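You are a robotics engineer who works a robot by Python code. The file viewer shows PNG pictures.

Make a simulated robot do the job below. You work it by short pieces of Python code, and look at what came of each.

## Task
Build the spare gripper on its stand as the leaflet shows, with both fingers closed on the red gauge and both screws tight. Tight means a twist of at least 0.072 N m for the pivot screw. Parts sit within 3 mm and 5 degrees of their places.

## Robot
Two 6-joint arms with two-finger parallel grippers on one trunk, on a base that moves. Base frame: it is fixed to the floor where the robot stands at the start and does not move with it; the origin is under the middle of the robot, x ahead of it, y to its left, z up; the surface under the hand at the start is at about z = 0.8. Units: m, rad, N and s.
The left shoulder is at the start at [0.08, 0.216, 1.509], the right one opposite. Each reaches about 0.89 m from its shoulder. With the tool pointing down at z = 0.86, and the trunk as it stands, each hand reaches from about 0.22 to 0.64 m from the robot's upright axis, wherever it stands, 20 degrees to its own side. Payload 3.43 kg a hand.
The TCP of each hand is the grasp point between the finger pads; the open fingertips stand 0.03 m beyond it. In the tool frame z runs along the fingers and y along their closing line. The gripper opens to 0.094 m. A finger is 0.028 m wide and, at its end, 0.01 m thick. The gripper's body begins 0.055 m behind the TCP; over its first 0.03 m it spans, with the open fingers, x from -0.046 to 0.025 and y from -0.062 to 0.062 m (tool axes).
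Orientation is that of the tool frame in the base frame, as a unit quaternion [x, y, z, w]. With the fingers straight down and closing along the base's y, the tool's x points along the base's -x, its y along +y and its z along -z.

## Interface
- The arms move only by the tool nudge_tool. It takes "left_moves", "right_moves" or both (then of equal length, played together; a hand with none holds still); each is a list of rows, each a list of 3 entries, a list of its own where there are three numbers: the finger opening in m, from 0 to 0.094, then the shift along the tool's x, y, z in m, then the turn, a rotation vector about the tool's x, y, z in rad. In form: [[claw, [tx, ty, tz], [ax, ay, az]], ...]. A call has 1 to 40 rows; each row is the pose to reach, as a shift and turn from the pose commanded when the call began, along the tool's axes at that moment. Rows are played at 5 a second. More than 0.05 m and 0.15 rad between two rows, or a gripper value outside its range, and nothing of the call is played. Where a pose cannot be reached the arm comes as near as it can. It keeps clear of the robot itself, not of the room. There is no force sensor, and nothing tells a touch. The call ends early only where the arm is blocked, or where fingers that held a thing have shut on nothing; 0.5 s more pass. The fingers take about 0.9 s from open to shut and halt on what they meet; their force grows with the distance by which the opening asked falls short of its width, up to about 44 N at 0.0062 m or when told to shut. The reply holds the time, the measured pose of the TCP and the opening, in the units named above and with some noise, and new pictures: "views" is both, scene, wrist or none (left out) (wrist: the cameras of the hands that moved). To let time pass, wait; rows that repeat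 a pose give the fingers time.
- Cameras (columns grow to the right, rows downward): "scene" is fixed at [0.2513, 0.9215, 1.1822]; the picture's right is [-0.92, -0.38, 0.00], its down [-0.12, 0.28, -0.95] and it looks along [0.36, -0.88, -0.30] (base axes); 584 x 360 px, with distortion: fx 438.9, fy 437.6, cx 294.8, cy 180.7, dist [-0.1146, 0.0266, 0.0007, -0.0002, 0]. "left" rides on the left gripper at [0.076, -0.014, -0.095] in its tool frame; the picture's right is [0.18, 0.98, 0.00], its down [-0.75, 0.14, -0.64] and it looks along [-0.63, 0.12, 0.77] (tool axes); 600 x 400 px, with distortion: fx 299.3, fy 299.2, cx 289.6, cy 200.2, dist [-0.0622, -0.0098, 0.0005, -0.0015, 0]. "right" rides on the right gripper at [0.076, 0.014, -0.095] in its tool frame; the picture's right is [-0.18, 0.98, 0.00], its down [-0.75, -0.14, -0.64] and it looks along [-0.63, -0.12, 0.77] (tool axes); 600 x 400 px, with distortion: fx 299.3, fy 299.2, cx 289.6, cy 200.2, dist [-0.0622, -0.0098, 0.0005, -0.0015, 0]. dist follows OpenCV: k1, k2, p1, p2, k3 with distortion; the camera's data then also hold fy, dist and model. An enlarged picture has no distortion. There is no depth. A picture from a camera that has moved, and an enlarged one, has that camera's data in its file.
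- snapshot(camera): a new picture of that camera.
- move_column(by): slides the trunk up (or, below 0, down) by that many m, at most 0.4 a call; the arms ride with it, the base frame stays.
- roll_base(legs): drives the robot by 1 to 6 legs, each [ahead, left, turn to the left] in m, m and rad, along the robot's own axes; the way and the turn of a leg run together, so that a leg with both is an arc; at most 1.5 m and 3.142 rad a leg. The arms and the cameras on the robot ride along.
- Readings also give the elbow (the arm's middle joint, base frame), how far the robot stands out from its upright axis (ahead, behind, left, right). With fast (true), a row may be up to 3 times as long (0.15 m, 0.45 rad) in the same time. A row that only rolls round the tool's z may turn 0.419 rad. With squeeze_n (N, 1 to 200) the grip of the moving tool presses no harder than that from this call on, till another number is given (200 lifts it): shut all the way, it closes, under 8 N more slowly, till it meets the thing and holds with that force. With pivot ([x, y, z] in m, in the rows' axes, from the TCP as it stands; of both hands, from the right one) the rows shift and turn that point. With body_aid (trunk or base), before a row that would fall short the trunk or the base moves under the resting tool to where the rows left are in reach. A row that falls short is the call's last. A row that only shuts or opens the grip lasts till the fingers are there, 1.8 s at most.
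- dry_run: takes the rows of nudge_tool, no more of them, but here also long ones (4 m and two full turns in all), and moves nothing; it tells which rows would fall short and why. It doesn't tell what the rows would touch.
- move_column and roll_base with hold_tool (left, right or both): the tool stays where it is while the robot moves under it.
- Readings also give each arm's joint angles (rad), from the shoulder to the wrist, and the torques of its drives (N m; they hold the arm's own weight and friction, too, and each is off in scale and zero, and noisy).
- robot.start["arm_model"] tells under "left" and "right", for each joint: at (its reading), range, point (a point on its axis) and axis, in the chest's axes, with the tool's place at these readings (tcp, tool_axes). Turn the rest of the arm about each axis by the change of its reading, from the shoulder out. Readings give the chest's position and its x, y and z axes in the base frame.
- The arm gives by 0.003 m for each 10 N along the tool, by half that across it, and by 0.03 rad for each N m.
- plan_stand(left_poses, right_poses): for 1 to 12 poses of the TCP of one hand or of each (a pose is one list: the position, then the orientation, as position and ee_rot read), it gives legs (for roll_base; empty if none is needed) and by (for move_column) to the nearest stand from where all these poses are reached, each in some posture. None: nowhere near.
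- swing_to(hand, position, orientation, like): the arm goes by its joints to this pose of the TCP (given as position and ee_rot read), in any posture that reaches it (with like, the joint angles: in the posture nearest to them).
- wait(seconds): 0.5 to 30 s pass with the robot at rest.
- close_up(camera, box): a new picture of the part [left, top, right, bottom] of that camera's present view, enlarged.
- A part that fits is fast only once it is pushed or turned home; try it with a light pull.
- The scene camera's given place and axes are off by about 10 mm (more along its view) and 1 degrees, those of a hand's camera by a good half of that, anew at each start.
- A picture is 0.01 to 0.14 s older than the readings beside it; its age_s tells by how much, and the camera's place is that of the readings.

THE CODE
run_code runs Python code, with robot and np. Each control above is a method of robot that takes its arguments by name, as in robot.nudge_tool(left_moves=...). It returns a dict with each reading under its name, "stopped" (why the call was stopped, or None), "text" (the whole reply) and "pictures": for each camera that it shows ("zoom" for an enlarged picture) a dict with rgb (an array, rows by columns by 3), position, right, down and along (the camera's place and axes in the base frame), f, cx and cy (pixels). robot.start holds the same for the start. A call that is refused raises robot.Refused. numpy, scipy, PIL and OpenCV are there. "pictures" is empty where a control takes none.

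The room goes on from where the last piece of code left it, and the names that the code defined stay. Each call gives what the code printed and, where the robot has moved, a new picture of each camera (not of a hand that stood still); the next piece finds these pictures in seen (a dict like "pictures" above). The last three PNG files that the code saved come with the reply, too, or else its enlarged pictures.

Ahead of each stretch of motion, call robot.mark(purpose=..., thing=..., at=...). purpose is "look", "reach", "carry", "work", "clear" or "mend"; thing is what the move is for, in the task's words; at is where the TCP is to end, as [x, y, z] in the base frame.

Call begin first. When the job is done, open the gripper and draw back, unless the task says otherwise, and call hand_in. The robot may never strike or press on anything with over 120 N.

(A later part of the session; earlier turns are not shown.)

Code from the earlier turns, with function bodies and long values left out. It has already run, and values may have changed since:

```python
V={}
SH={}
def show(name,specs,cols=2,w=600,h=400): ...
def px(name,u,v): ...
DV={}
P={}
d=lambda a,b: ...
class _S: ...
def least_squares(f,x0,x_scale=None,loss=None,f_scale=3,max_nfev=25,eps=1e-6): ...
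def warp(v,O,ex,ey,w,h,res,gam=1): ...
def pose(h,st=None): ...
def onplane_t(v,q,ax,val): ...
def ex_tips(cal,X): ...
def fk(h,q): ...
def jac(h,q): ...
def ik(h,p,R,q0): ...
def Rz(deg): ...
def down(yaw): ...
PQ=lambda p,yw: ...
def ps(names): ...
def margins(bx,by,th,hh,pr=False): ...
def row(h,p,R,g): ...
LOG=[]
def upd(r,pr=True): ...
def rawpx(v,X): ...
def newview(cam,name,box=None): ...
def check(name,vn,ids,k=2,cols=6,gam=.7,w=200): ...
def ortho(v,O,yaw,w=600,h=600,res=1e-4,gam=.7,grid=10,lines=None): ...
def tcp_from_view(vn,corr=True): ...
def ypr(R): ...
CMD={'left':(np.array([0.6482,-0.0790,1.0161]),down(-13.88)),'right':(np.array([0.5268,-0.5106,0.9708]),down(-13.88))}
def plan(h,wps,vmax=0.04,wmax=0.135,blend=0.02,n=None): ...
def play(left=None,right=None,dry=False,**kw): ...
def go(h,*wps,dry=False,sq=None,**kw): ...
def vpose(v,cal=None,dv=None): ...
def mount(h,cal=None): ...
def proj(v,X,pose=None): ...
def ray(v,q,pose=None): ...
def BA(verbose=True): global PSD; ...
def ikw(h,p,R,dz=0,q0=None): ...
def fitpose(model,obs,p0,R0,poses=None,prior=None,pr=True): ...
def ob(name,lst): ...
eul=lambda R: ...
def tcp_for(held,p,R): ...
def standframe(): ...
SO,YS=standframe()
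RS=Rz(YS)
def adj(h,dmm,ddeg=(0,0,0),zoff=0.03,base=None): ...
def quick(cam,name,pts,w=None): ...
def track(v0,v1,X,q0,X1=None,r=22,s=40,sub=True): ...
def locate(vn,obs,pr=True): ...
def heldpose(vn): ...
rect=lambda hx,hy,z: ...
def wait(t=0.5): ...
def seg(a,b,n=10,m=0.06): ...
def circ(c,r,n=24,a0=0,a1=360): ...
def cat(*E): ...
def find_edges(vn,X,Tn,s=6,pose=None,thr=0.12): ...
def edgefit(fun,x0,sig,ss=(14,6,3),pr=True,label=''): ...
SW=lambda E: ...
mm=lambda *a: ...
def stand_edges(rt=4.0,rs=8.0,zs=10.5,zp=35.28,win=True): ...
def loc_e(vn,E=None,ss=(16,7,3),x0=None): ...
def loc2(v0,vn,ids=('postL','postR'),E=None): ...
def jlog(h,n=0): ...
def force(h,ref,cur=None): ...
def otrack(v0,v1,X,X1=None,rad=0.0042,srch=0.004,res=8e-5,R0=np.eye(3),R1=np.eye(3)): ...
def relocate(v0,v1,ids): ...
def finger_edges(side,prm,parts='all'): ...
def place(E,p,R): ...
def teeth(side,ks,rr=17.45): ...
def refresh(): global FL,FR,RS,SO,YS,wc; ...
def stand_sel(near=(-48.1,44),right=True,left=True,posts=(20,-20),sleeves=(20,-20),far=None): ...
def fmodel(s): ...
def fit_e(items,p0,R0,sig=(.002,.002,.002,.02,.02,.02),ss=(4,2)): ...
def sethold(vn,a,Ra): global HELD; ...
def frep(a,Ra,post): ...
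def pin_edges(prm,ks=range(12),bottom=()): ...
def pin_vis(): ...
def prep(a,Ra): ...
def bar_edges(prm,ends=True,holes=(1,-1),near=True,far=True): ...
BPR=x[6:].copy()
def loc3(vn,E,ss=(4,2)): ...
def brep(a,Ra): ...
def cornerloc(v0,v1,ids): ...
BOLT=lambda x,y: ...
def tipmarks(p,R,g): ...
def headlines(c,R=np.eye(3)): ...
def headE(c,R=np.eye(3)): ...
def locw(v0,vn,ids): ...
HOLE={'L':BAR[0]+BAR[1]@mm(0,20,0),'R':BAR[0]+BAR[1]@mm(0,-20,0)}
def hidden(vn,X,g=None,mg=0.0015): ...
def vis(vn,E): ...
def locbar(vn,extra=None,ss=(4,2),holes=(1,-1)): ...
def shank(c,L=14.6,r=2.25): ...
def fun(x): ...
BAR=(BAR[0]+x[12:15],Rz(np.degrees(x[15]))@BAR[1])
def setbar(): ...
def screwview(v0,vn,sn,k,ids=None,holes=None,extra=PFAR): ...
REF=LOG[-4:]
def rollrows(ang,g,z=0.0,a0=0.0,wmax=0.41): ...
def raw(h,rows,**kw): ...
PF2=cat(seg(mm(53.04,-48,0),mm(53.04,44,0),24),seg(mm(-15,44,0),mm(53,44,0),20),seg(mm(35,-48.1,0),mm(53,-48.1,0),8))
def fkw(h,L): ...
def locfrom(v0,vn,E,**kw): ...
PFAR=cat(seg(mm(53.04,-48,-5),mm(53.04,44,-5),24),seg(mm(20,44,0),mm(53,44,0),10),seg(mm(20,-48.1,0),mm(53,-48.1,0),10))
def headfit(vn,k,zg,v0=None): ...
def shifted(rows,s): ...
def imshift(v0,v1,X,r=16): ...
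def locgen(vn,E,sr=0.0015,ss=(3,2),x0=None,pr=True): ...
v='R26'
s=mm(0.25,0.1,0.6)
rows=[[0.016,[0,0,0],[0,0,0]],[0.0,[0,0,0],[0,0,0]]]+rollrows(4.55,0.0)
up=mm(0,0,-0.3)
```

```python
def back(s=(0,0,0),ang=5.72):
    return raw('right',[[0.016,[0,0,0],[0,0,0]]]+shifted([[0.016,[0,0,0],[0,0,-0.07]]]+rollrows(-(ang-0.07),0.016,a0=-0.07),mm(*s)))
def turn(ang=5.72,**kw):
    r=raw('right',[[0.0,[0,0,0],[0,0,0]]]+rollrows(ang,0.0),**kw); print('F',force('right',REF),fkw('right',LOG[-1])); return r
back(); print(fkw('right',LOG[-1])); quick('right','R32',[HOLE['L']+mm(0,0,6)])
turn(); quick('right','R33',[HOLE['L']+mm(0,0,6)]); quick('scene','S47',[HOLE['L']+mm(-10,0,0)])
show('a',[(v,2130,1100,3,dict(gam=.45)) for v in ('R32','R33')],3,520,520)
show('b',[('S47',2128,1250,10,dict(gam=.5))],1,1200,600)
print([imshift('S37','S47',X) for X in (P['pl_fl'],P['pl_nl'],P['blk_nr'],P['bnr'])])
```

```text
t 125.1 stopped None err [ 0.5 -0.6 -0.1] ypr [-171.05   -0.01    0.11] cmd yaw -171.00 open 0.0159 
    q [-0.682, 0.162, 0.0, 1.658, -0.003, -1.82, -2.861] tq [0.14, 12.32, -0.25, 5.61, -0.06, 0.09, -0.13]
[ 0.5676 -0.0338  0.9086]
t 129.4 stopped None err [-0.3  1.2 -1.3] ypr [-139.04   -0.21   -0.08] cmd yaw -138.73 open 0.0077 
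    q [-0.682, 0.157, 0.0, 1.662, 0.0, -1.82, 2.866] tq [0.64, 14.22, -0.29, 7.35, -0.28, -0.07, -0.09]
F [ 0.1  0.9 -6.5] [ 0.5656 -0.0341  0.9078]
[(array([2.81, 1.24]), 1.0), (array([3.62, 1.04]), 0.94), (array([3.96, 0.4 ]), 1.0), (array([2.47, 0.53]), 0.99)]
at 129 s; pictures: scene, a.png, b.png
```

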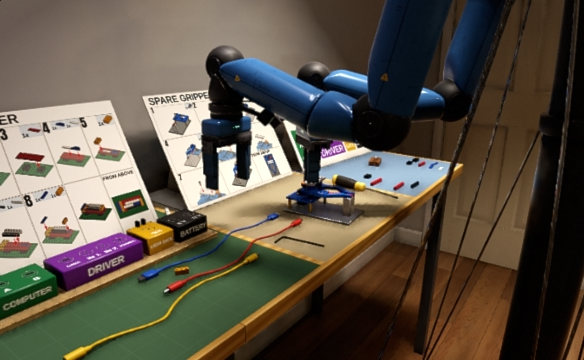

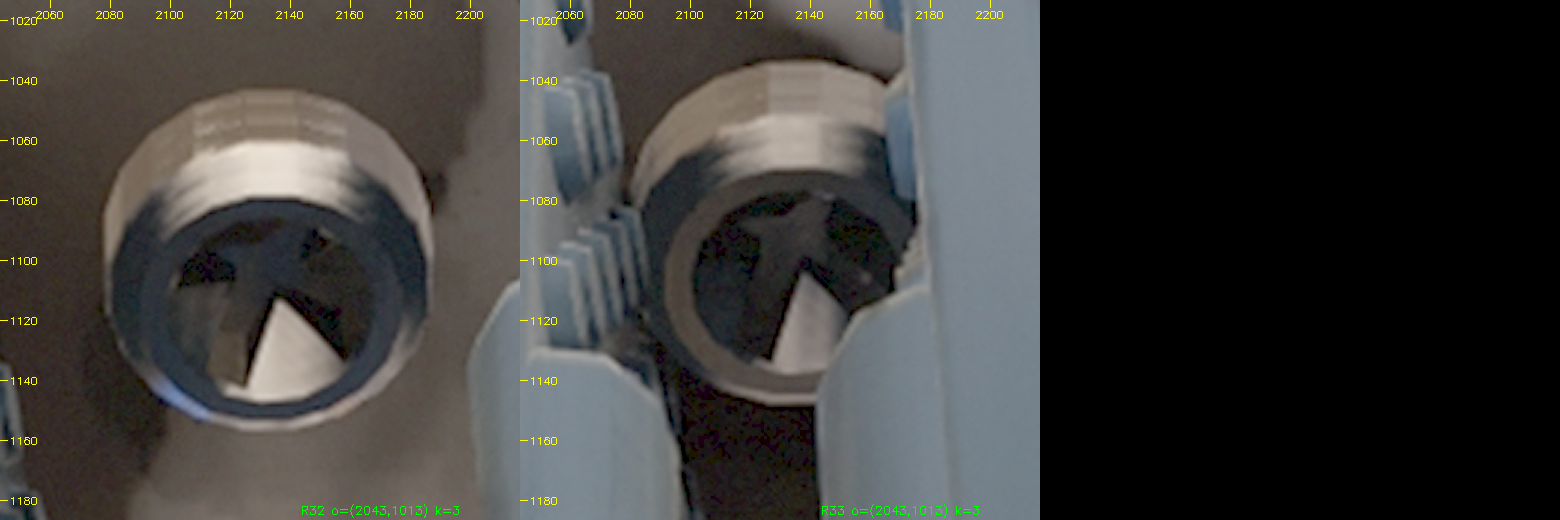

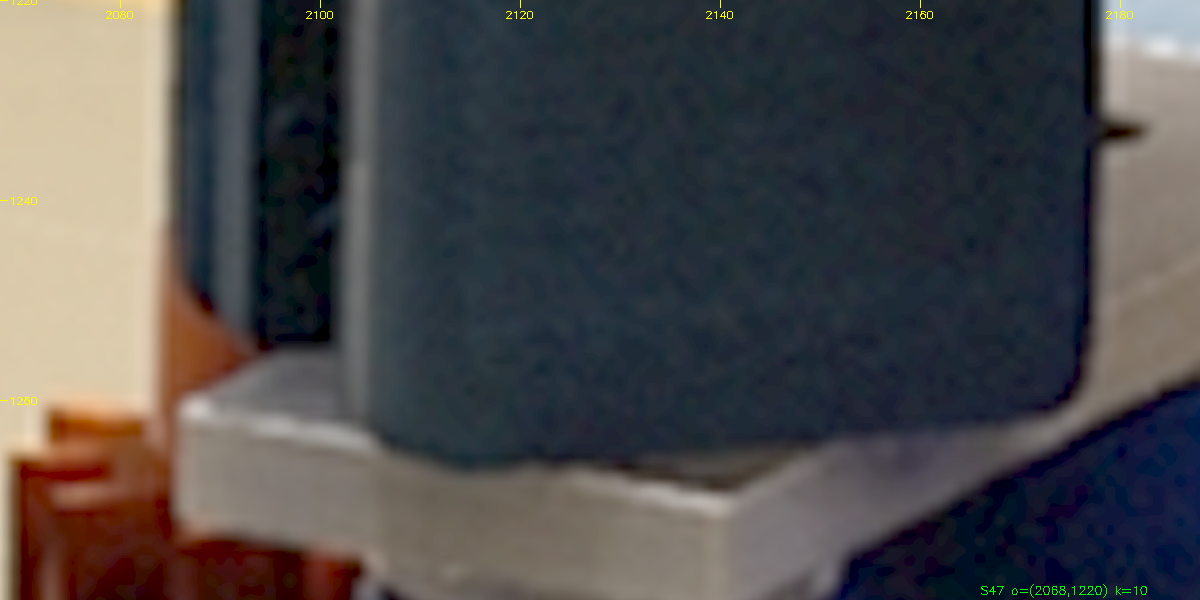

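```python
back((0,0,-0.5)); print(fkw('right',LOG[-1]))
def locplate(v0,vn,E=None,k='L'):
    DV[vn]=np.zeros(6); o=[]
    for kk in ('pl_fr','pl_fl'):
        q,m=otrack(v0,vn,P['_'+kk],rad=.0045,srch=.007)
        if m>0.55: o.append(('_'+kk,q))
        else: print('lost',kk,m)
    X=np.array([P[a] for a,q in o]); Q=np.array([q for a,q in o])
    DV[vn]=least_squares(lambda x:np.r_[((proj(vn,X,vpose(vn,None,x))-Q)/0.7).ravel(),x/np.array([.004]*3+[.0003,.0003,.02])],np.zeros(6)).x
    DV[vn]=locgen(vn,SW(E or PFAR),0.0003,ss=(4,2),pr=False); p,R=tcp_from_view(vn)
    b=RS.T@(p+R[:,2]*.03-HOLE[k])*1e3; print(vn,'dv',(DV[vn]*1e3).round(1),'tip-hole',b.round(2)); return b
for vn in ('R19','R23','R26','R28'): DV[vn]=locgen(vn,SW(PFAR),0.0003,ss=(6,3),pr=False)
SH['t']=([('R29',1900-750/.7,1000-400/.7,.7)],1,1500,800)
locate('R29',[('pl_nl',px('t',846,127)[1]),('pl_fl',px('t',1313,268)[1])],False)
DV['R29']=locgen('R29',SW(cat(seg(mm(-15.83,44,-5),mm(53,44,-5),20),seg(mm(53.04,44,0),mm(53.04,-40,0),20),seg(mm(-15.83,44,0),mm(-15.83,32,0),6))),0.0003,ss=(5,2))
newview('right','R34',(245,0,430,180)); quick('scene','S48',[HOLE['L']+mm(-10,0,0)])
b=locplate('R28','R34')
for vn,z in (('R23',8.5),('R26',8),('R28',7.2),('R29',6),('R34',4.8)): c=headfit(vn,'L',z)
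show('a',[('R34',2130,1100,3,dict(gam=.45)),('S48',2128,1250,5,dict(gam=.5))],2,620,520)
```

```text
t 133.7 stopped None err [ 0.8  0.1 -0. ] ypr [-170.94   -0.12    0.11] cmd yaw -171.00 open 0.0158 
    q [-0.684, 0.161, 0.0, 1.663, -0.002, -1.827, -2.859] tq [0.77, 12.17, -0.27, 5.77, -0.02, 0.06, -0.02]
[ 0.5662 -0.0334  0.9097]
R29 n 39 med 0.13 [ 1.33  0.   -1.58 -0.01 -0.   -0.14] tcp [ 0.5697 -0.0329  0.9078] tip-hole [0.43 0.29 1.31]
R34 dv [ 1.1 -1.8  0.5 -0.   0.  -8.6] tip-hole [-0.61 -0.06  3.65]
head edges 33 med 0.45 in 0.79 x [0.01 0.07] sd [0.02 0.03]
head top above bar 8.27 in tool [-0.05 -0.08 26.31]
head edges 48 med 0.46 in 0.92 x [-0.09 -0.08] sd [0.01 0.02]
head top above bar 7.32 in tool [-0.4  -0.75 27.23]
head edges 47 med 0.27 in 0.98 x [ 0.26 -0.37] sd [0.01 0.02]
head top above bar 6.83 in tool [-0.36 -0.07 27.34]
head edges 42 med 1.67 in 0.43 x [-0.09 -0.14] sd [0.02 0.03]
head top above bar 4.66 in tool [-0.07 -0.6  26.65]
head edges 48 med 0.36 in 0.96 x [-0.03 -0.03] sd [0.01 0.02]
head top above bar 4.47 in tool [ 0.6   0.09 29.18]
at 134 s; pictures: scene, right, a.png
```

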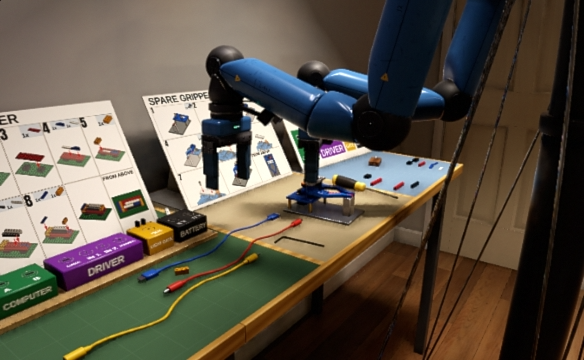

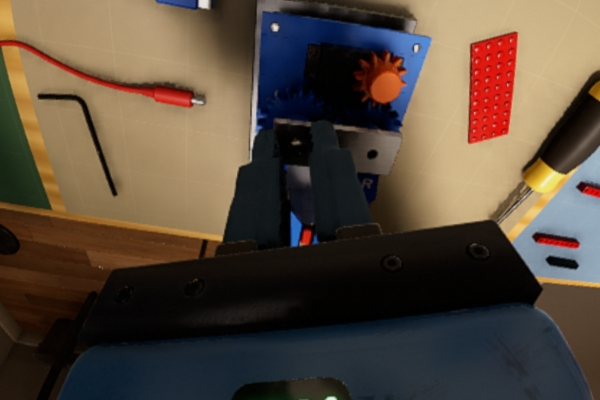

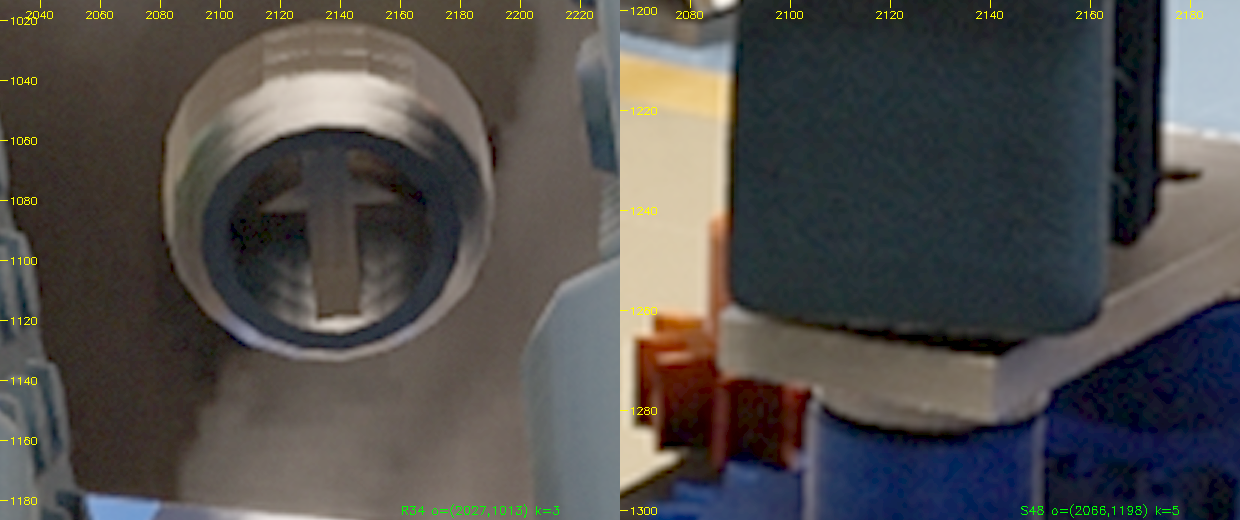

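```python
import inspect
from PIL import Image
ims=[]
for c in ('scene','left','right'):
    r=robot.snapshot(camera=c); im=r['pictures'][c]['rgb']; ims.append(im)
    Image.fromarray(im).resize((im.shape[1]*2,im.shape[0]*2),Image.LANCZOS).save(f'now_{c}.png')
for k,v in P.items(): print(k,np.round(v,4), np.round(RS.T@(np.array(v)-SO)*1e3,1) if len(v)==3 else '')
print(SO,RS,YS,HOLE,BAR)
print(LOG[-1]['text'])
```

```text
pl_nr [ 0.5431 -0.0978  0.8367] [-15.8 -48.    0. ]
pl_nl [ 0.5575 -0.0069  0.8367] [-15.8  44.    0. ]
pl_fl [ 0.6254 -0.0178  0.8366] [53.  43.9 -0. ]
win_nl [ 0.5895 -0.0451  0.8367] [21.7 11.4  0. ]
win_fl [ 0.61   -0.0483  0.8367] [42.5 11.3  0. ]
postL [ 0.5694 -0.0331  0.8719] [ 0.  20.  35.2]
pl_fr [ 0.6111 -0.1088  0.8367] [ 53.1 -48.2   0. ]
win_fr [ 0.6036 -0.0888  0.8367] [ 42.5 -29.7   0. ]
postR [ 0.5631 -0.0726  0.8719] [ -0.  -20.   35.2]
Lhub [ 0.6656 -0.1646  0.8156] [115.6 -94.8 -21. ]
base_nl [0.4642 0.0129 0.806 ] [-111.1   49.   -30.6]
blk_nl [ 0.4724 -0.0244  0.8496] [-97.2  13.4  12.9]
blk_fl [ 0.4887 -0.0269  0.8496] [-80.6  13.5  12.9]
blk_nr [ 0.4682 -0.0509  0.8496] [-97.2 -13.4  12.9]
bar_nr [ 0.7257 -0.0172  0.8054] [151.9  60.2 -31.3]
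bar_fr [ 0.7467 -0.0281  0.8054] [174.4  52.8 -31.3]
bar_nl [0.7559 0.0412 0.8054] [172.6 122.6 -31.3]
bar_fl [0.7771 0.0304 0.8054] [195.3 115.3 -31.3]
bar_hr [ 0.7423 -0.0112  0.8054] [167.4  68.8 -31.3]
bar_hl [0.7605 0.0243 0.8054] [179.8 106.6 -31.2]
blk_fr [ 0.4846 -0.0533  0.8496] [-80.6 -13.3  12.9]
red_nr [ 0.5328 -0.206   0.8006] [  -9.  -156.5  -36. ]
red_nl [ 0.5238 -0.1759  0.8007] [ -22.6 -128.2  -36. ]
red_fr [ 0.6088 -0.183   0.8007] [  62.4 -121.9  -35.9]
red_fl [ 0.5996 -0.1528  0.8007] [ 48.6 -93.5 -36. ]
sv_shaft [0.7107 0.4739 0.8427] [ 60.1 542.9   6. ]
sv_e1 [0.6974 0.4716 0.8276] [ 47.3 538.6  -9.1]
sv_e2 [0.6993 0.4816 0.8276] [ 47.7 548.7  -9.1]
wd_nr [ 0.5028 -0.6067  0.8137] [  24.2 -556.9  -22.9]
wd_fr [ 0.5383 -0.6048  0.8137] [  58.9 -549.5  -23. ]
wd_nl [ 0.4993 -0.5393  0.8137] [  10.1 -490.9  -23. ]
wd_fl [ 0.5346 -0.5373  0.8137] [  44.7 -483.4  -23. ]
scr1 [ 0.5178 -0.5541  0.8205] [  30.8 -502.7  -16.1]
scr2 [ 0.5197 -0.5899  0.8205] [  38.2 -537.7  -16.1]
Rhub [ 0.5717 -0.3907  0.8157] [  58.3 -332.8  -21. ]
Lelb_o [ 0.7085 -0.1427  0.8056] [154.6 -66.4 -31.1]
Lelb_i [ 0.699  -0.135   0.8056] [144.  -60.3 -31.1]
Ltip_o [ 0.7193 -0.0821  0.8056] [155.8  -4.9 -31.1]
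lf_c [ 0.7256 -0.321   0.8035] [ 199.4 -239.8  -33.2]
lf_i [ 0.7312 -0.3131  0.8095] [ 203.7 -231.1  -27.1]
tp_c [ 0.7012 -0.3534  0.8035] [ 180.4 -275.7  -33.2]
b12 [0.7573 0.1894 0.8439] [150.8 269.2   7.3]
mat_tan [0.4582 0.1956 0.7981] [-145.6  228.4  -38.5]
mat_gr [0.4617 0.2095 0.7982] [-144.4  242.7  -38.5]
usbB [0.8338 0.5054 0.8439] [176.8 593.3   7.3]
usbD [0.8198 0.4471 0.8439] [172.1 533.5   7.2]
in1 [0.8113 0.4125 0.8439] [169.1 498.1   7.3]
s_e_nl [0.7256 0.5558 0.8276] [ 62.  626.1  -9.1]
s_e_nr [0.7252 0.5458 0.8275] [ 63.1 616.2  -9.1]
s_e_fl [0.7729 0.5536 0.8276] [109.  631.3  -9.1]
s_e_fr [0.7723 0.5436 0.8276] [110.  621.4  -9.1]
s_shaft [0.7379 0.5499 0.8427] [ 75.1 622.2   6. ]
s_lb_n [0.7323 0.5605 0.8056] [ 67.9 631.8 -31. ]
s_lb_f [0.7666 0.559  0.8056] [102.  635.7 -31. ]
s_lt_n [0.7323 0.5604 0.8211] [ 67.9 631.7 -15.6]
s_lt_f [0.7665 0.559  0.8211] [101.9 635.7 -15.6]
s_b_nl [0.7299 0.5603 0.7982] [ 65.6 631.2 -38.5]
s_b_fl [0.769  0.5586 0.7982] [104.4 635.7 -38.4]
s_t_nr [0.7289 0.5408 0.8343] [ 67.6 611.8  -2.3]
s_t_fr [0.7683 0.539  0.8343] [106.8 616.2  -2.3]
win_nr [ 0.5831 -0.0854  0.8367] [ 21.7 -29.5   0. ]
Relb_o [ 0.5873 -0.4365  0.8056] [  80.9 -375.6  -31.1]
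Relb_i [ 0.5752 -0.4353  0.8056] [  68.8 -376.3  -31.1]
_0 [ 0.5509 -0.0919  0.8372] [ -9.  -40.9   0.5]
_1 [ 0.6186 -0.0226  0.8372] [47.  38.1  0.5]
hL [ 0.5692 -0.0332  0.8765] [-0.2 19.9 39.8]
hR [ 0.5629 -0.0727  0.8766] [ -0.2 -20.1  39.9]
bfl [ 0.5831 -0.0223  0.8765] [11.9 32.8 39.9]
bfr [ 0.5726 -0.0875  0.8767] [ 11.8 -33.2  40. ]
bnr [ 0.5489 -0.0837  0.8766] [-12.2 -33.1  39.9]
bnl [ 0.5594 -0.0185  0.8764] [-12.1  32.9  39.8]
_pl_fr [ 0.6061 -0.1019  0.837 ] [ 47.1 -42.2   0.3]
_pl_fl [ 0.6186 -0.0228  0.8369] [47.  37.9  0.3]
[ 0.5662 -0.0529  0.8367] [[ 0.9876  0.1567  0.    ]
 [-0.1567  0.9876 -0.    ]
 [-0.      0.      1.    ]] -9.016263565865842 {'L': array([ 0.5693, -0.0332,  0.8765]), 'R': array([ 0.563 , -0.0727,  0.8766])} (array([ 0.566 , -0.053 ,  0.8766]), array([[ 0.9874,  0.1583, -0.0024],
       [-0.1583,  0.9874,  0.0027],
       [ 0.0028, -0.0023,  1.    ]]))
time: 133.7
left_position: [0.6808, 0.1499, 0.9401]
left_ee_rot: [0.121, 0.993, 0.0, 0.0]
left_opening: 0.0801
left_joint angles: [0.086, 0.11, 0.0, 1.822, 0.0, -1.93, -0.089]
left_joint torques: [1.59, 11.31, 0.49, 6.93, -0.07, 0.07, -0.1]
left_elbow: [0.3749, 0.1996, 1.0699]
right_position: [0.5679, -0.0337, 0.9101]
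right_ee_rot: [0.997, 0.079, -0.001, 0.001]
right_opening: 0.0158
right_joint angles: [-0.684, 0.161, 0.0, 1.663, -0.002, -1.827, -2.859]
right_joint torques: [0.77, 12.17, -0.27, 5.77, -0.02, 0.06, -0.02]
right_elbow: [0.2778, -0.166, 1.0743]
right joints allow a turn about the tool's z of: [5.76, 0.0]
trunk travel left (down, up): [-0.755, 0.085]
robot x, y, heading: [0.166, 0.0198, -0.247]
stands out: [0.512, 0.387, 0.33, 0.336]
chest position: [0.1692, 0.0206, 1.4242]
chest axes: [[0.9708, -0.2399, -0.0001], [0.2399, 0.9708, 0.0], [0.0001, 0.0, 1.0]]
at 134 s; pictures: now_scene.png, now_left.png, now_right.png
```

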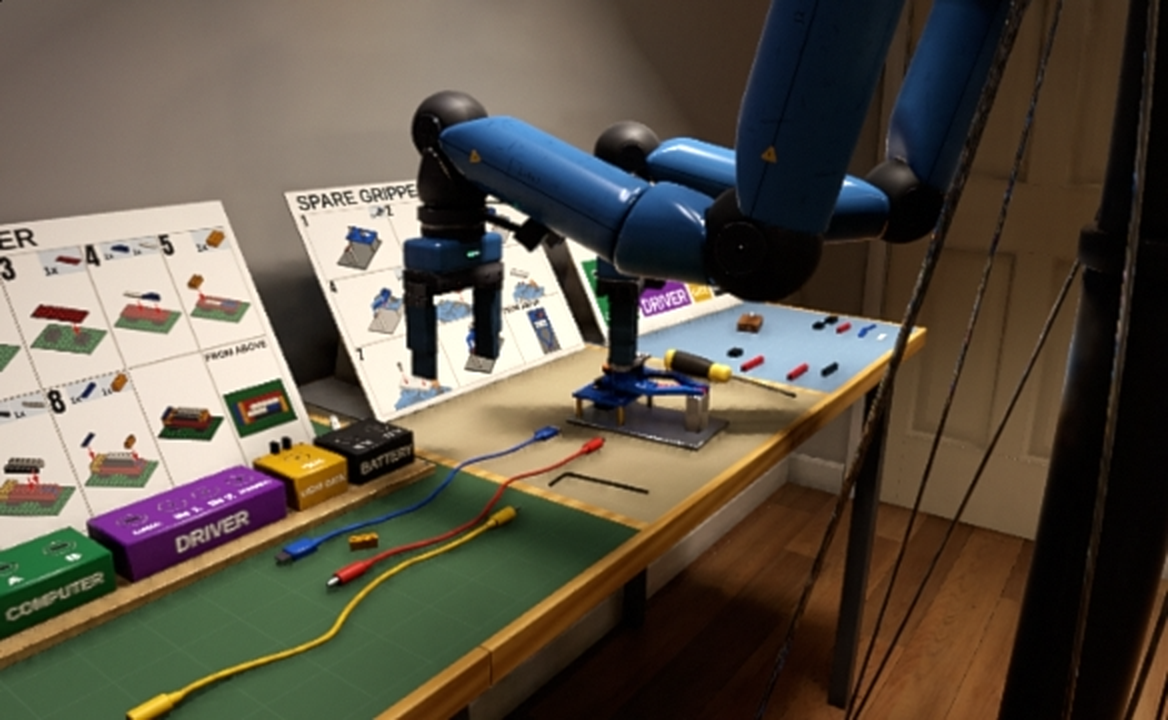

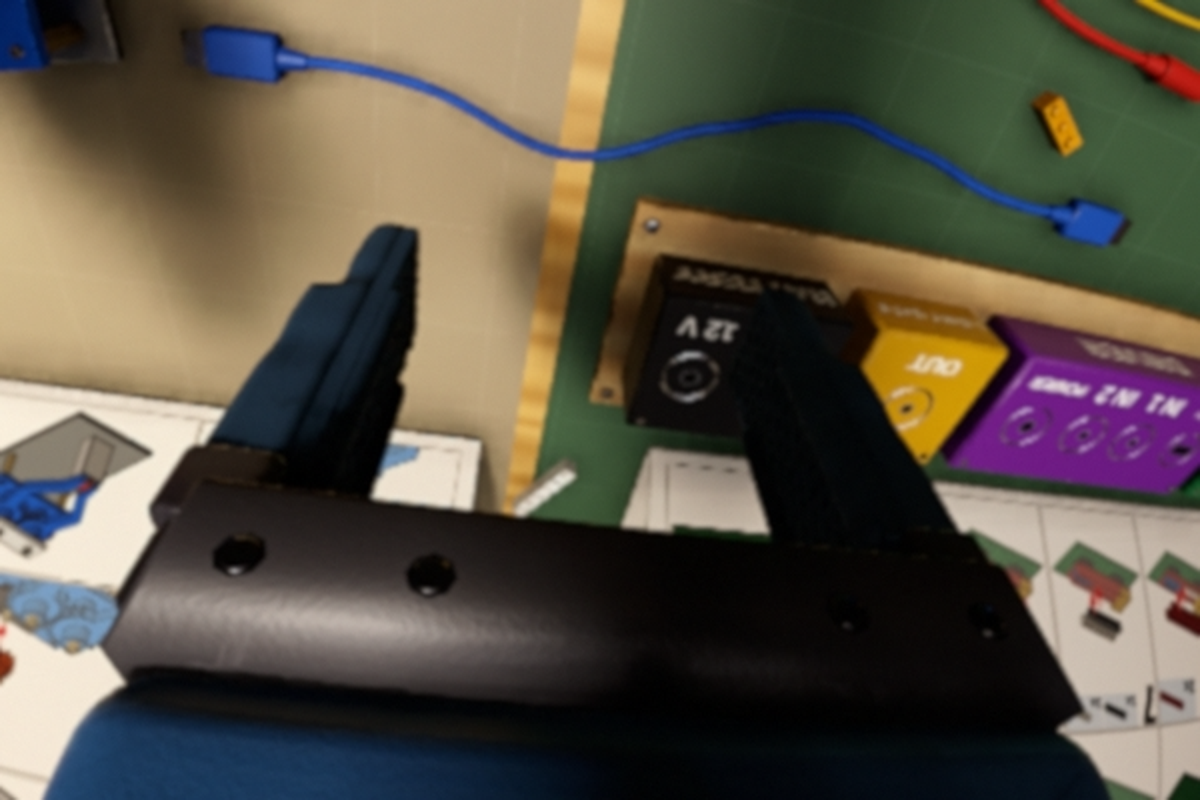

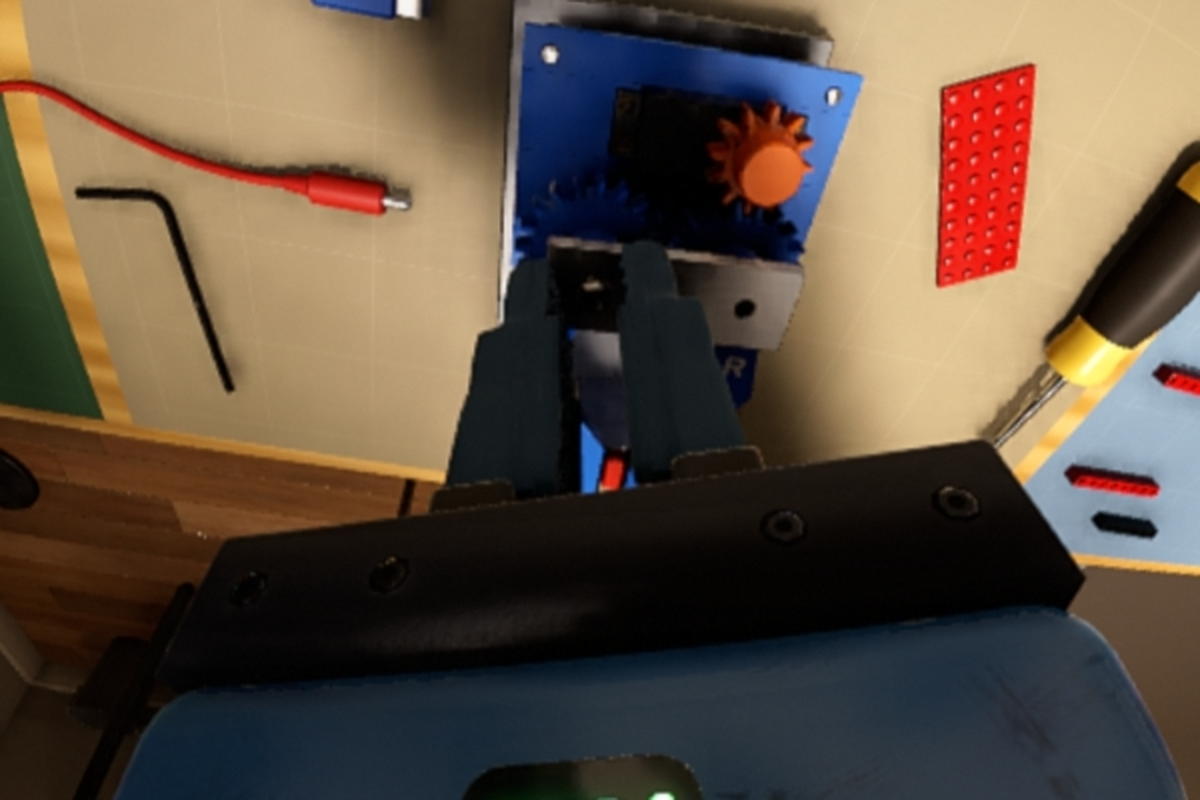

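```python
SP=[P['base_nl'],P['blk_nl'],P['pl_fl']]
quick('scene','S49',SP)
SN=[49]
def standshift(ref='S49'):
    SN[0]+=1; n='S%d'%SN[0]; quick('scene',n,SP)
    o=[imshift(ref,n,X) for X in SP]; print('   ',n,[(tuple(a),m) for a,m in o])
    return max(np.linalg.norm(a) for a,m in o), min(m for a,m in o)
def helix(ang,dz):
    rows=rollrows(ang,0.0,wmax=0.41); 
    return rows
print(robot.dry_run(right_moves=[[0,[0,0,0.0001],[0,0,0.3]],[0,[0,0,0.0002],[0,0,0.6]]])['text'])
print([ (l['time'],l['right_joint torques'][6],l['right_opening']) for l in LOG[-16:]])
standshift()
```

```text
every row is in reach
[(86.3, -0.09, 0.008), (87.4, -0.15, 0.008), (88.1, -0.08, 0.008), (89.4, -0.07, 0.008), (90.3, -0.06, 0.008), (93.7, -0.02, 0.008), (94.8, -0.05, 0.008), (98.8, -0.09, 0.016), (103.2, -0.05, 0.0078), (107.4, -0.06, 0.0158), (111.5, -0.04, 0.0079), (116.5, 0.0, 0.0158), (120.9, -0.06, 0.0078), (125.1, -0.13, 0.0159), (129.4, -0.09, 0.0077), (133.7, -0.02, 0.0158)]
    S50 [((np.float64(-0.06), np.float64(-0.02)), 1.0), ((np.float64(-0.03), np.float64(-0.02)), 1.0), ((np.float64(0.02), np.float64(-0.03)), 1.0)]
at 134 s; pictures: scene, 1036_zoom.png, 1037_zoom.png, 1038_zoom.png
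```

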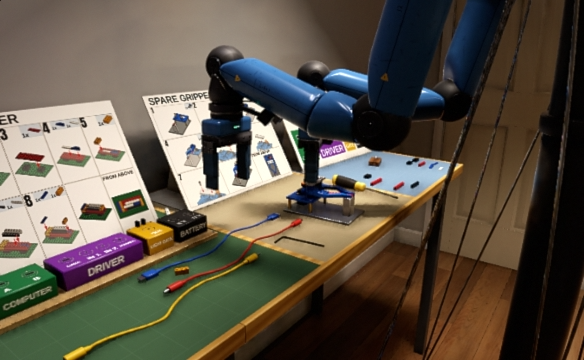

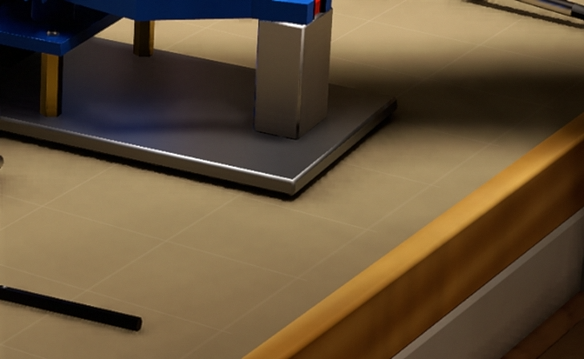

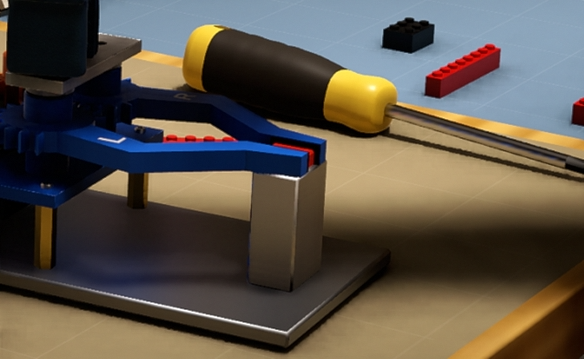

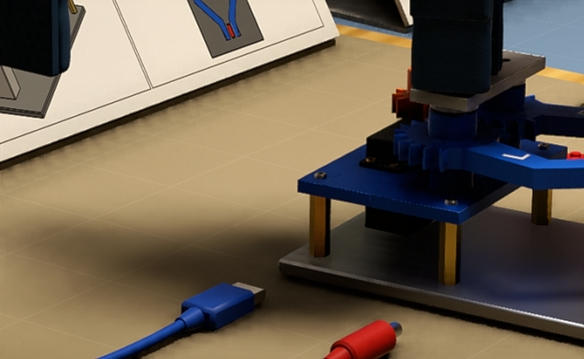

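```python
robot.mark(purpose='work',thing='first screw',at=[float(x) for x in CMD['right'][0]-[0,0,0.0006]])
TOT=[0.0]
def stage(ang,dz=0.0,close=False,**kw):
    rows=([[0.0,[0,0,0],[0,0,0]]] if close else [])
    if dz: rows+= [[0.0,[0,0,dz],[0,0,0.1]]]+rollrows(ang-0.1,0.0,z=dz,a0=0.1)
    else: rows+=rollrows(ang,0.0)
    r=raw('right',rows,**kw); TOT[0]+=ang
    print('    total',round(TOT[0],2),'F',force('right',REF),'fk',fkw('right',LOG[-1]))
    return r
r=stage(1.9,0.0006,close=True)
for i in range(6):
    s,m=standshift()
    if s>3.0 or m<0.7 or abs(r['right_joint torques'][6]+0.06)>0.10 or r['stopped']: break
    r=stage(0.4)
```

```text
t 136.3 stopped None err [1.3 0.3 0.8] ypr [80.02 -0.09 -0.07] cmd yaw 80.14 open 0.008 
    q [-0.684, 0.159, 0.0, 1.665, 0.0, -1.822, -0.956] tq [0.7, 11.86, -0.44, 5.38, -0.09, -0.03, -0.08]
    total 1.9 F [ 0.4  0.2 -0.4] fk [ 0.5662 -0.0329  0.9096]
    S51 [((np.float64(-0.02), np.float64(-0.03)), 1.0), ((np.float64(0.01), np.float64(-0.03)), 1.0), ((np.float64(0.01), np.float64(-0.02)), 1.0)]
t 136.9 stopped None err [1.3 0.3 0.7] ypr [57.07 -0.15 -0.21] cmd yaw 57.22 open 0.008 
    q [-0.684, 0.157, 0.0, 1.67, -0.002, -1.82, -0.553] tq [0.21, 9.85, -0.3, 5.01, -0.06, -0.36, -0.04]
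    total 2.3 F [1.9 0.9 1.4] fk [ 0.5665 -0.0331  0.9103]
    S52 [((np.float64(-0.04), np.float64(-0.02)), 1.0), ((np.float64(-0.0), np.float64(-0.0)), 1.0), ((np.float64(0.03), np.float64(-0.01)), 1.0)]
t 137.6 stopped None err [1.  1.1 0.8] ypr [34.44  0.    0.  ] cmd yaw 34.30 open 0.008 
    q [-0.684, 0.162, 0.0, 1.663, -0.002, -1.826, -0.159] tq [0.04, 11.74, -0.34, 5.21, -0.15, -0.07, -0.08]
    total 2.7 F [ 0.5  0.3 -0.2] fk [ 0.5667 -0.033   0.9102]
    S53 [((np.float64(-0.03), np.float64(-0.01)), 1.0), ((np.float64(-0.01), np.float64(-0.0)), 1.0), ((np.float64(0.04), np.float64(-0.01)), 1.0)]
t 138.3 stopped None err [1.1 1.  0.7] ypr [11.36  0.11  0.01] cmd yaw 11.38 open 0.008 
    q [-0.684, 0.162, 0.0, 1.662, -0.002, -1.826, 0.243] tq [0.37, 12.16, -0.33, 5.49, -0.05, 0.06, -0.03]
    total 3.1 F [ 0.2 -0.3 -0.6] fk [ 0.5666 -0.0331  0.9098]
    S54 [((np.float64(-0.04), np.float64(-0.01)), 1.0), ((np.float64(-0.0), np.float64(-0.01)), 1.0), ((np.float64(0.04), np.float64(-0.0)), 1.0)]
t 138.9 stopped None err [1.2 1.  0.5] ypr [-11.82   0.2   -0.25] cmd yaw -11.54 open 0.0075 
    q [-0.682, 0.164, 0.0, 1.66, 0.0, -1.827, 0.644] tq [0.56, 12.38, -0.21, 5.53, -0.06, 0.08, -0.06]
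    total 3.5 F [ 0.  -0.3 -0.8] fk [ 0.5672 -0.0333  0.91  ]
    S55 [((np.float64(-0.03), np.float64(-0.03)), 1.0), ((np.float64(0.07), np.float64(-0.02)), 1.0), ((np.float64(0.01), np.float64(-0.01)), 1.0)]
t 139.5 stopped None err [0.9 1.  0.5] ypr [-34.55   0.18  -0.18] cmd yaw -34.45 open 0.0075 
    q [-0.682, 0.162, 0.0, 1.662, 0.002, -1.829, 1.044] tq [0.74, 12.89, 0.09, 6.57, 0.02, 0.1, -0.09]
    total 3.9 F [ 0.2 -0.5 -2.8] fk [ 0.5661 -0.0334  0.9098]
    S56 [((np.float64(-0.04), np.float64(-0.02)), 1.0), ((np.float64(0.03), np.float64(-0.02)), 1.0), ((np.float64(0.04), np.float64(-0.01)), 1.0)]
t 140.1 stopped None err [0.8 1.1 0.5] ypr [-57.64   0.36  -0.07] cmd yaw -57.37 open 0.0073 
    q [-0.681, 0.161, 0.0, 1.663, 0.005, -1.824, 1.443] tq [1.71, 12.01, -0.16, 5.42, -0.45, 0.18, 0.01]
    total 4.3 F [-1.5  1.2  0.3] fk [ 0.5666 -0.0329  0.9097]
at 140 s; pictures: scene, right, 1073_zoom.png, 1074_zoom.png, 1075_zoom.png
```

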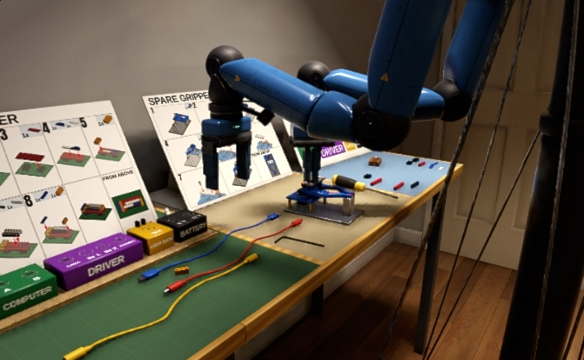

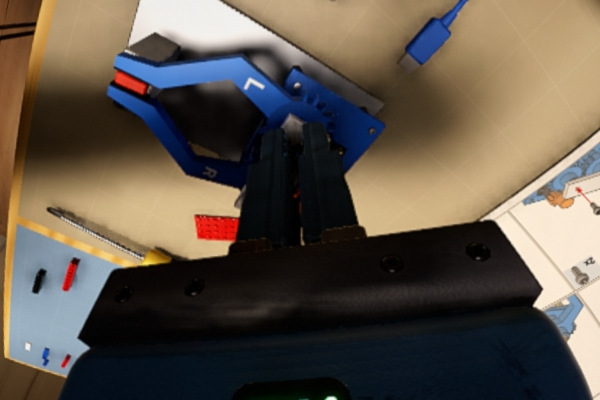

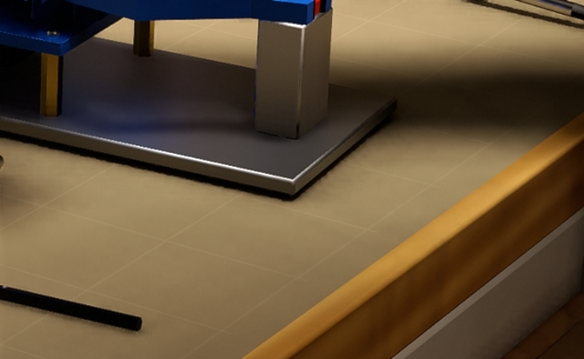

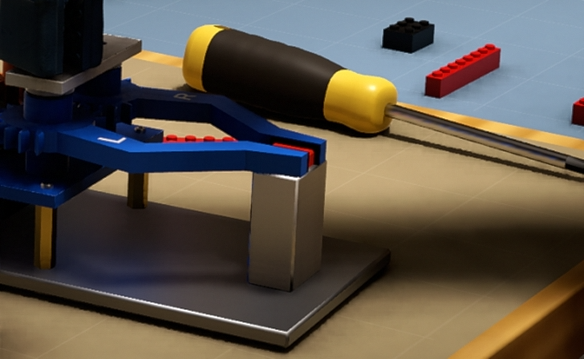

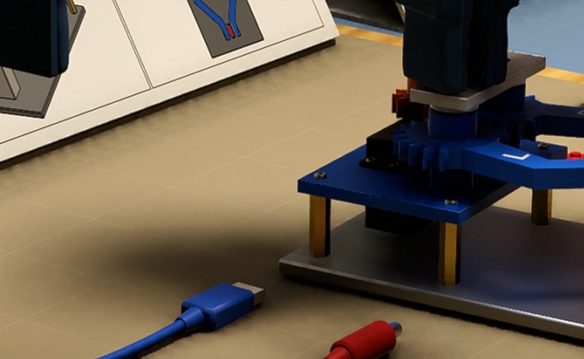

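```python
def tq(n=8,h='right'):
    T=[]
    for i in range(n):
        r=robot.snapshot(camera='scene')
        if h+'_joint torques' not in r: r=wait()
        T.append(r[h+'_joint torques']+[r[h+'_opening']*1e3])
    T=np.array(T); print('tq mean',T.mean(0).round(3),'q7',T[:,6]); return T
T=tq()
standshift()
newview('right','R35',(245,80,345,180)); quick('scene','S60',[HOLE['L']])
show('a',[('R35',1760,900,1.6,dict(gam=0.45)),('S60',2128,1256,4,dict(gam=0.5))],2,600,600)
```

```text
tq mean [ 1.371 11.822 -0.256  5.661 -0.668  0.075 -0.106  7.3  ] q7 [-0.17 -0.12 -0.13 -0.12 -0.08 -0.04 -0.1  -0.09]
    S57 [((np.float64(-0.05), np.float64(-0.03)), 1.0), ((np.float64(-0.03), np.float64(-0.02)), 1.0), ((np.float64(0.02), np.float64(-0.02)), 1.0)]
at 144 s; pictures: scene, a.png
```

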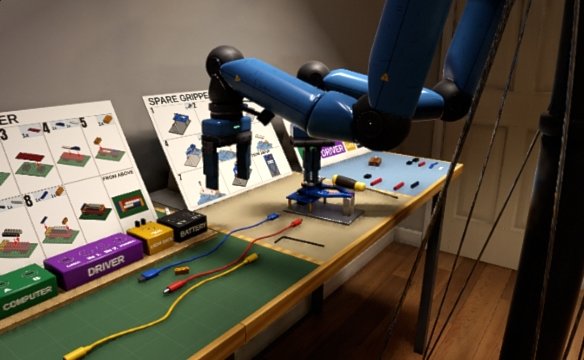

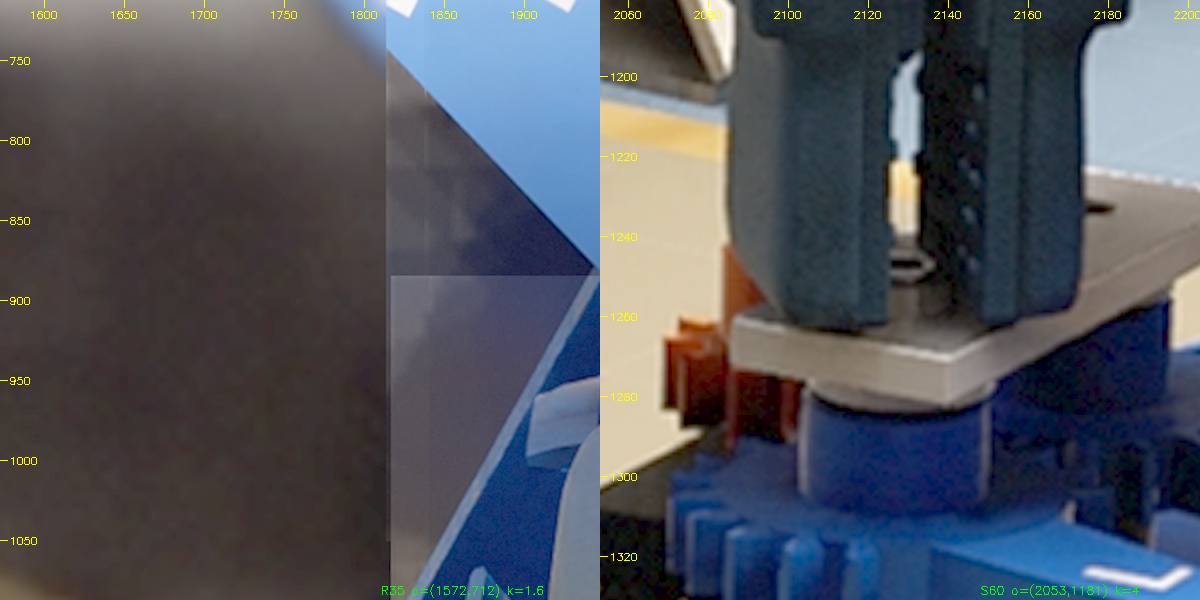

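```python
print(list(V.keys())[-40:])
for n in ('R28','R29','R30','R31','R32','R33','R34','R35'):
    if n in V: print(n,V[n].st['time'],V[n].st['right_opening'],V[n].st['right_joint angles'][6],V[n].cmd[0])
show('a',[(n,2130,1100,2.2,dict(gam=0.4)) for n in ('R28','R29','R30','R31','R32','R33','R34','R35')],4,400,400)
for n in V:
    if n[0]=='S' and n[1:].isdigit() and int(n[1:])>=37: print(n,V[n].st['time'],V[n].st['right_opening'],V[n].st['right_joint angles'][6])
```

```text
['S36', 'R19', 'S37', 'R20', 'S38', 'R21', 'S39', 'R22', 'S40', 'R23', 'S41', 'R24', 'S42', 'R25', 'R26', 'S43', 'R27', 'R28', 'S44', 'R29', 'S45', 'R30', 'R31', 'S46', 'R32', 'R33', 'S47', 'R34', 'S48', 'S49', 'S50', 'S51', 'S52', 'S53', 'S54', 'S55', 'S56', 'S57', 'R35', 'S60']
R28 107.4 0.0158 -2.861 [ 0.5668 -0.0337  0.9099]
R29 111.5 0.0079 1.693 [ 0.5671 -0.0338  0.9093]
R30 116.5 0.0158 -2.862 [ 0.5671 -0.0338  0.9096]
R31 120.9 0.0078 2.862 [ 0.5671 -0.0338  0.9096]
R32 125.1 0.0159 -2.861 [ 0.5671 -0.0338  0.9096]
R33 129.4 0.0077 2.866 [ 0.5671 -0.0338  0.9096]
R34 133.7 0.0158 -2.859 [ 0.5671 -0.0338  0.9101]
R35 144.1 0.0073 1.44 [ 0.5671 -0.0338  0.9095]
S37 86.3 0.008 -2.859
S38 87.4 0.008 -2.859
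S39 88.1 0.008 -2.859
S40 89.4 0.008 -2.859
S41 90.3 0.008 -2.859
S42 93.7 0.008 2.861
S43 98.8 0.016 -2.864
S44 107.4 0.0158 -2.861
S45 111.5 0.0079 1.693
S46 120.9 0.0078 2.862
S47 129.4 0.0077 2.866
S48 133.7 0.0158 -2.859
S49 133.7 0.0158 -2.859
S50 133.7 0.0158 -2.859
S51 136.3 0.008 -0.956
S52 136.9 0.008 -0.553
S53 137.6 0.008 -0.159
S54 138.3 0.008 0.243
S55 138.9 0.0075 0.644
S56 139.5 0.0075 1.044
S57 144.1 0.0073 1.44
S60 144.1 0.0073 1.44
at 144 s; pictures: a.png
```

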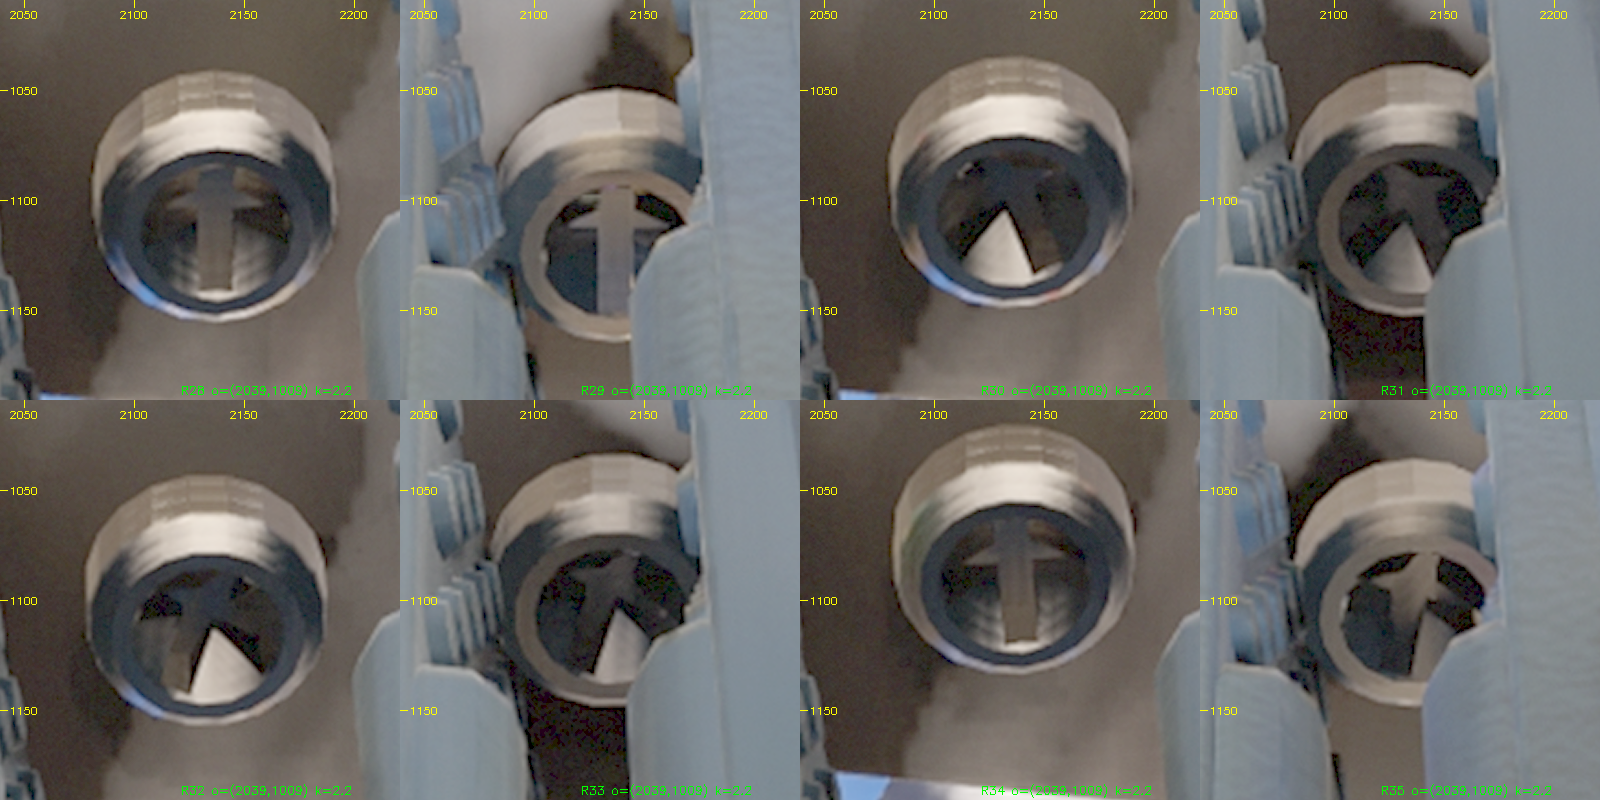

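```python
t0=wait()['time']
a=np.cumsum([0.10,0.03,0.01,0.008,0.008])
r=raw('right',[[0.0,[0,0,0],[0,0,0]]]+[[0.0,[0,0,0],[0,0,float(x)]] for x in a],squeeze_n=200); TOT[0]+=a[-1]
print('dur',r['time']-t0,'F',force('right',REF),'fk',fkw('right',LOG[-1]))
T=tq(5)
standshift()
newview('right','R36',(260,110,345,180))
show('a',[(n,2130,1100,4,dict(gam=0.4)) for n in ('R35','R36')],2,600,600)
```

```text
t 146.0 stopped None err [1.2 0.9 0.1] ypr [-65.92   0.25  -0.03] cmd yaw -66.31 open 0.0072 
    q [-0.681, 0.159, 0.0, 1.665, 0.003, -1.824, 1.588] tq [0.4, 10.26, 0.03, 5.47, -0.15, -0.23, 0.05]
dur 1.3000000000000114 F [1.2 0.9 0.8] fk [ 0.5662 -0.0336  0.9096]
tq mean [ 0.146  9.808 -0.236  5.006 -0.038 -0.614 -0.052  7.2  ] q7 [-0.03 -0.07 -0.06 -0.06 -0.04]
    S58 [((np.float64(-0.35), np.float64(-0.08)), 1.0), ((np.float64(-0.21), np.float64(-0.08)), 1.0), ((np.float64(0.06), np.float64(-0.21)), 1.0)]
at 149 s; pictures: scene, right, a.png
```

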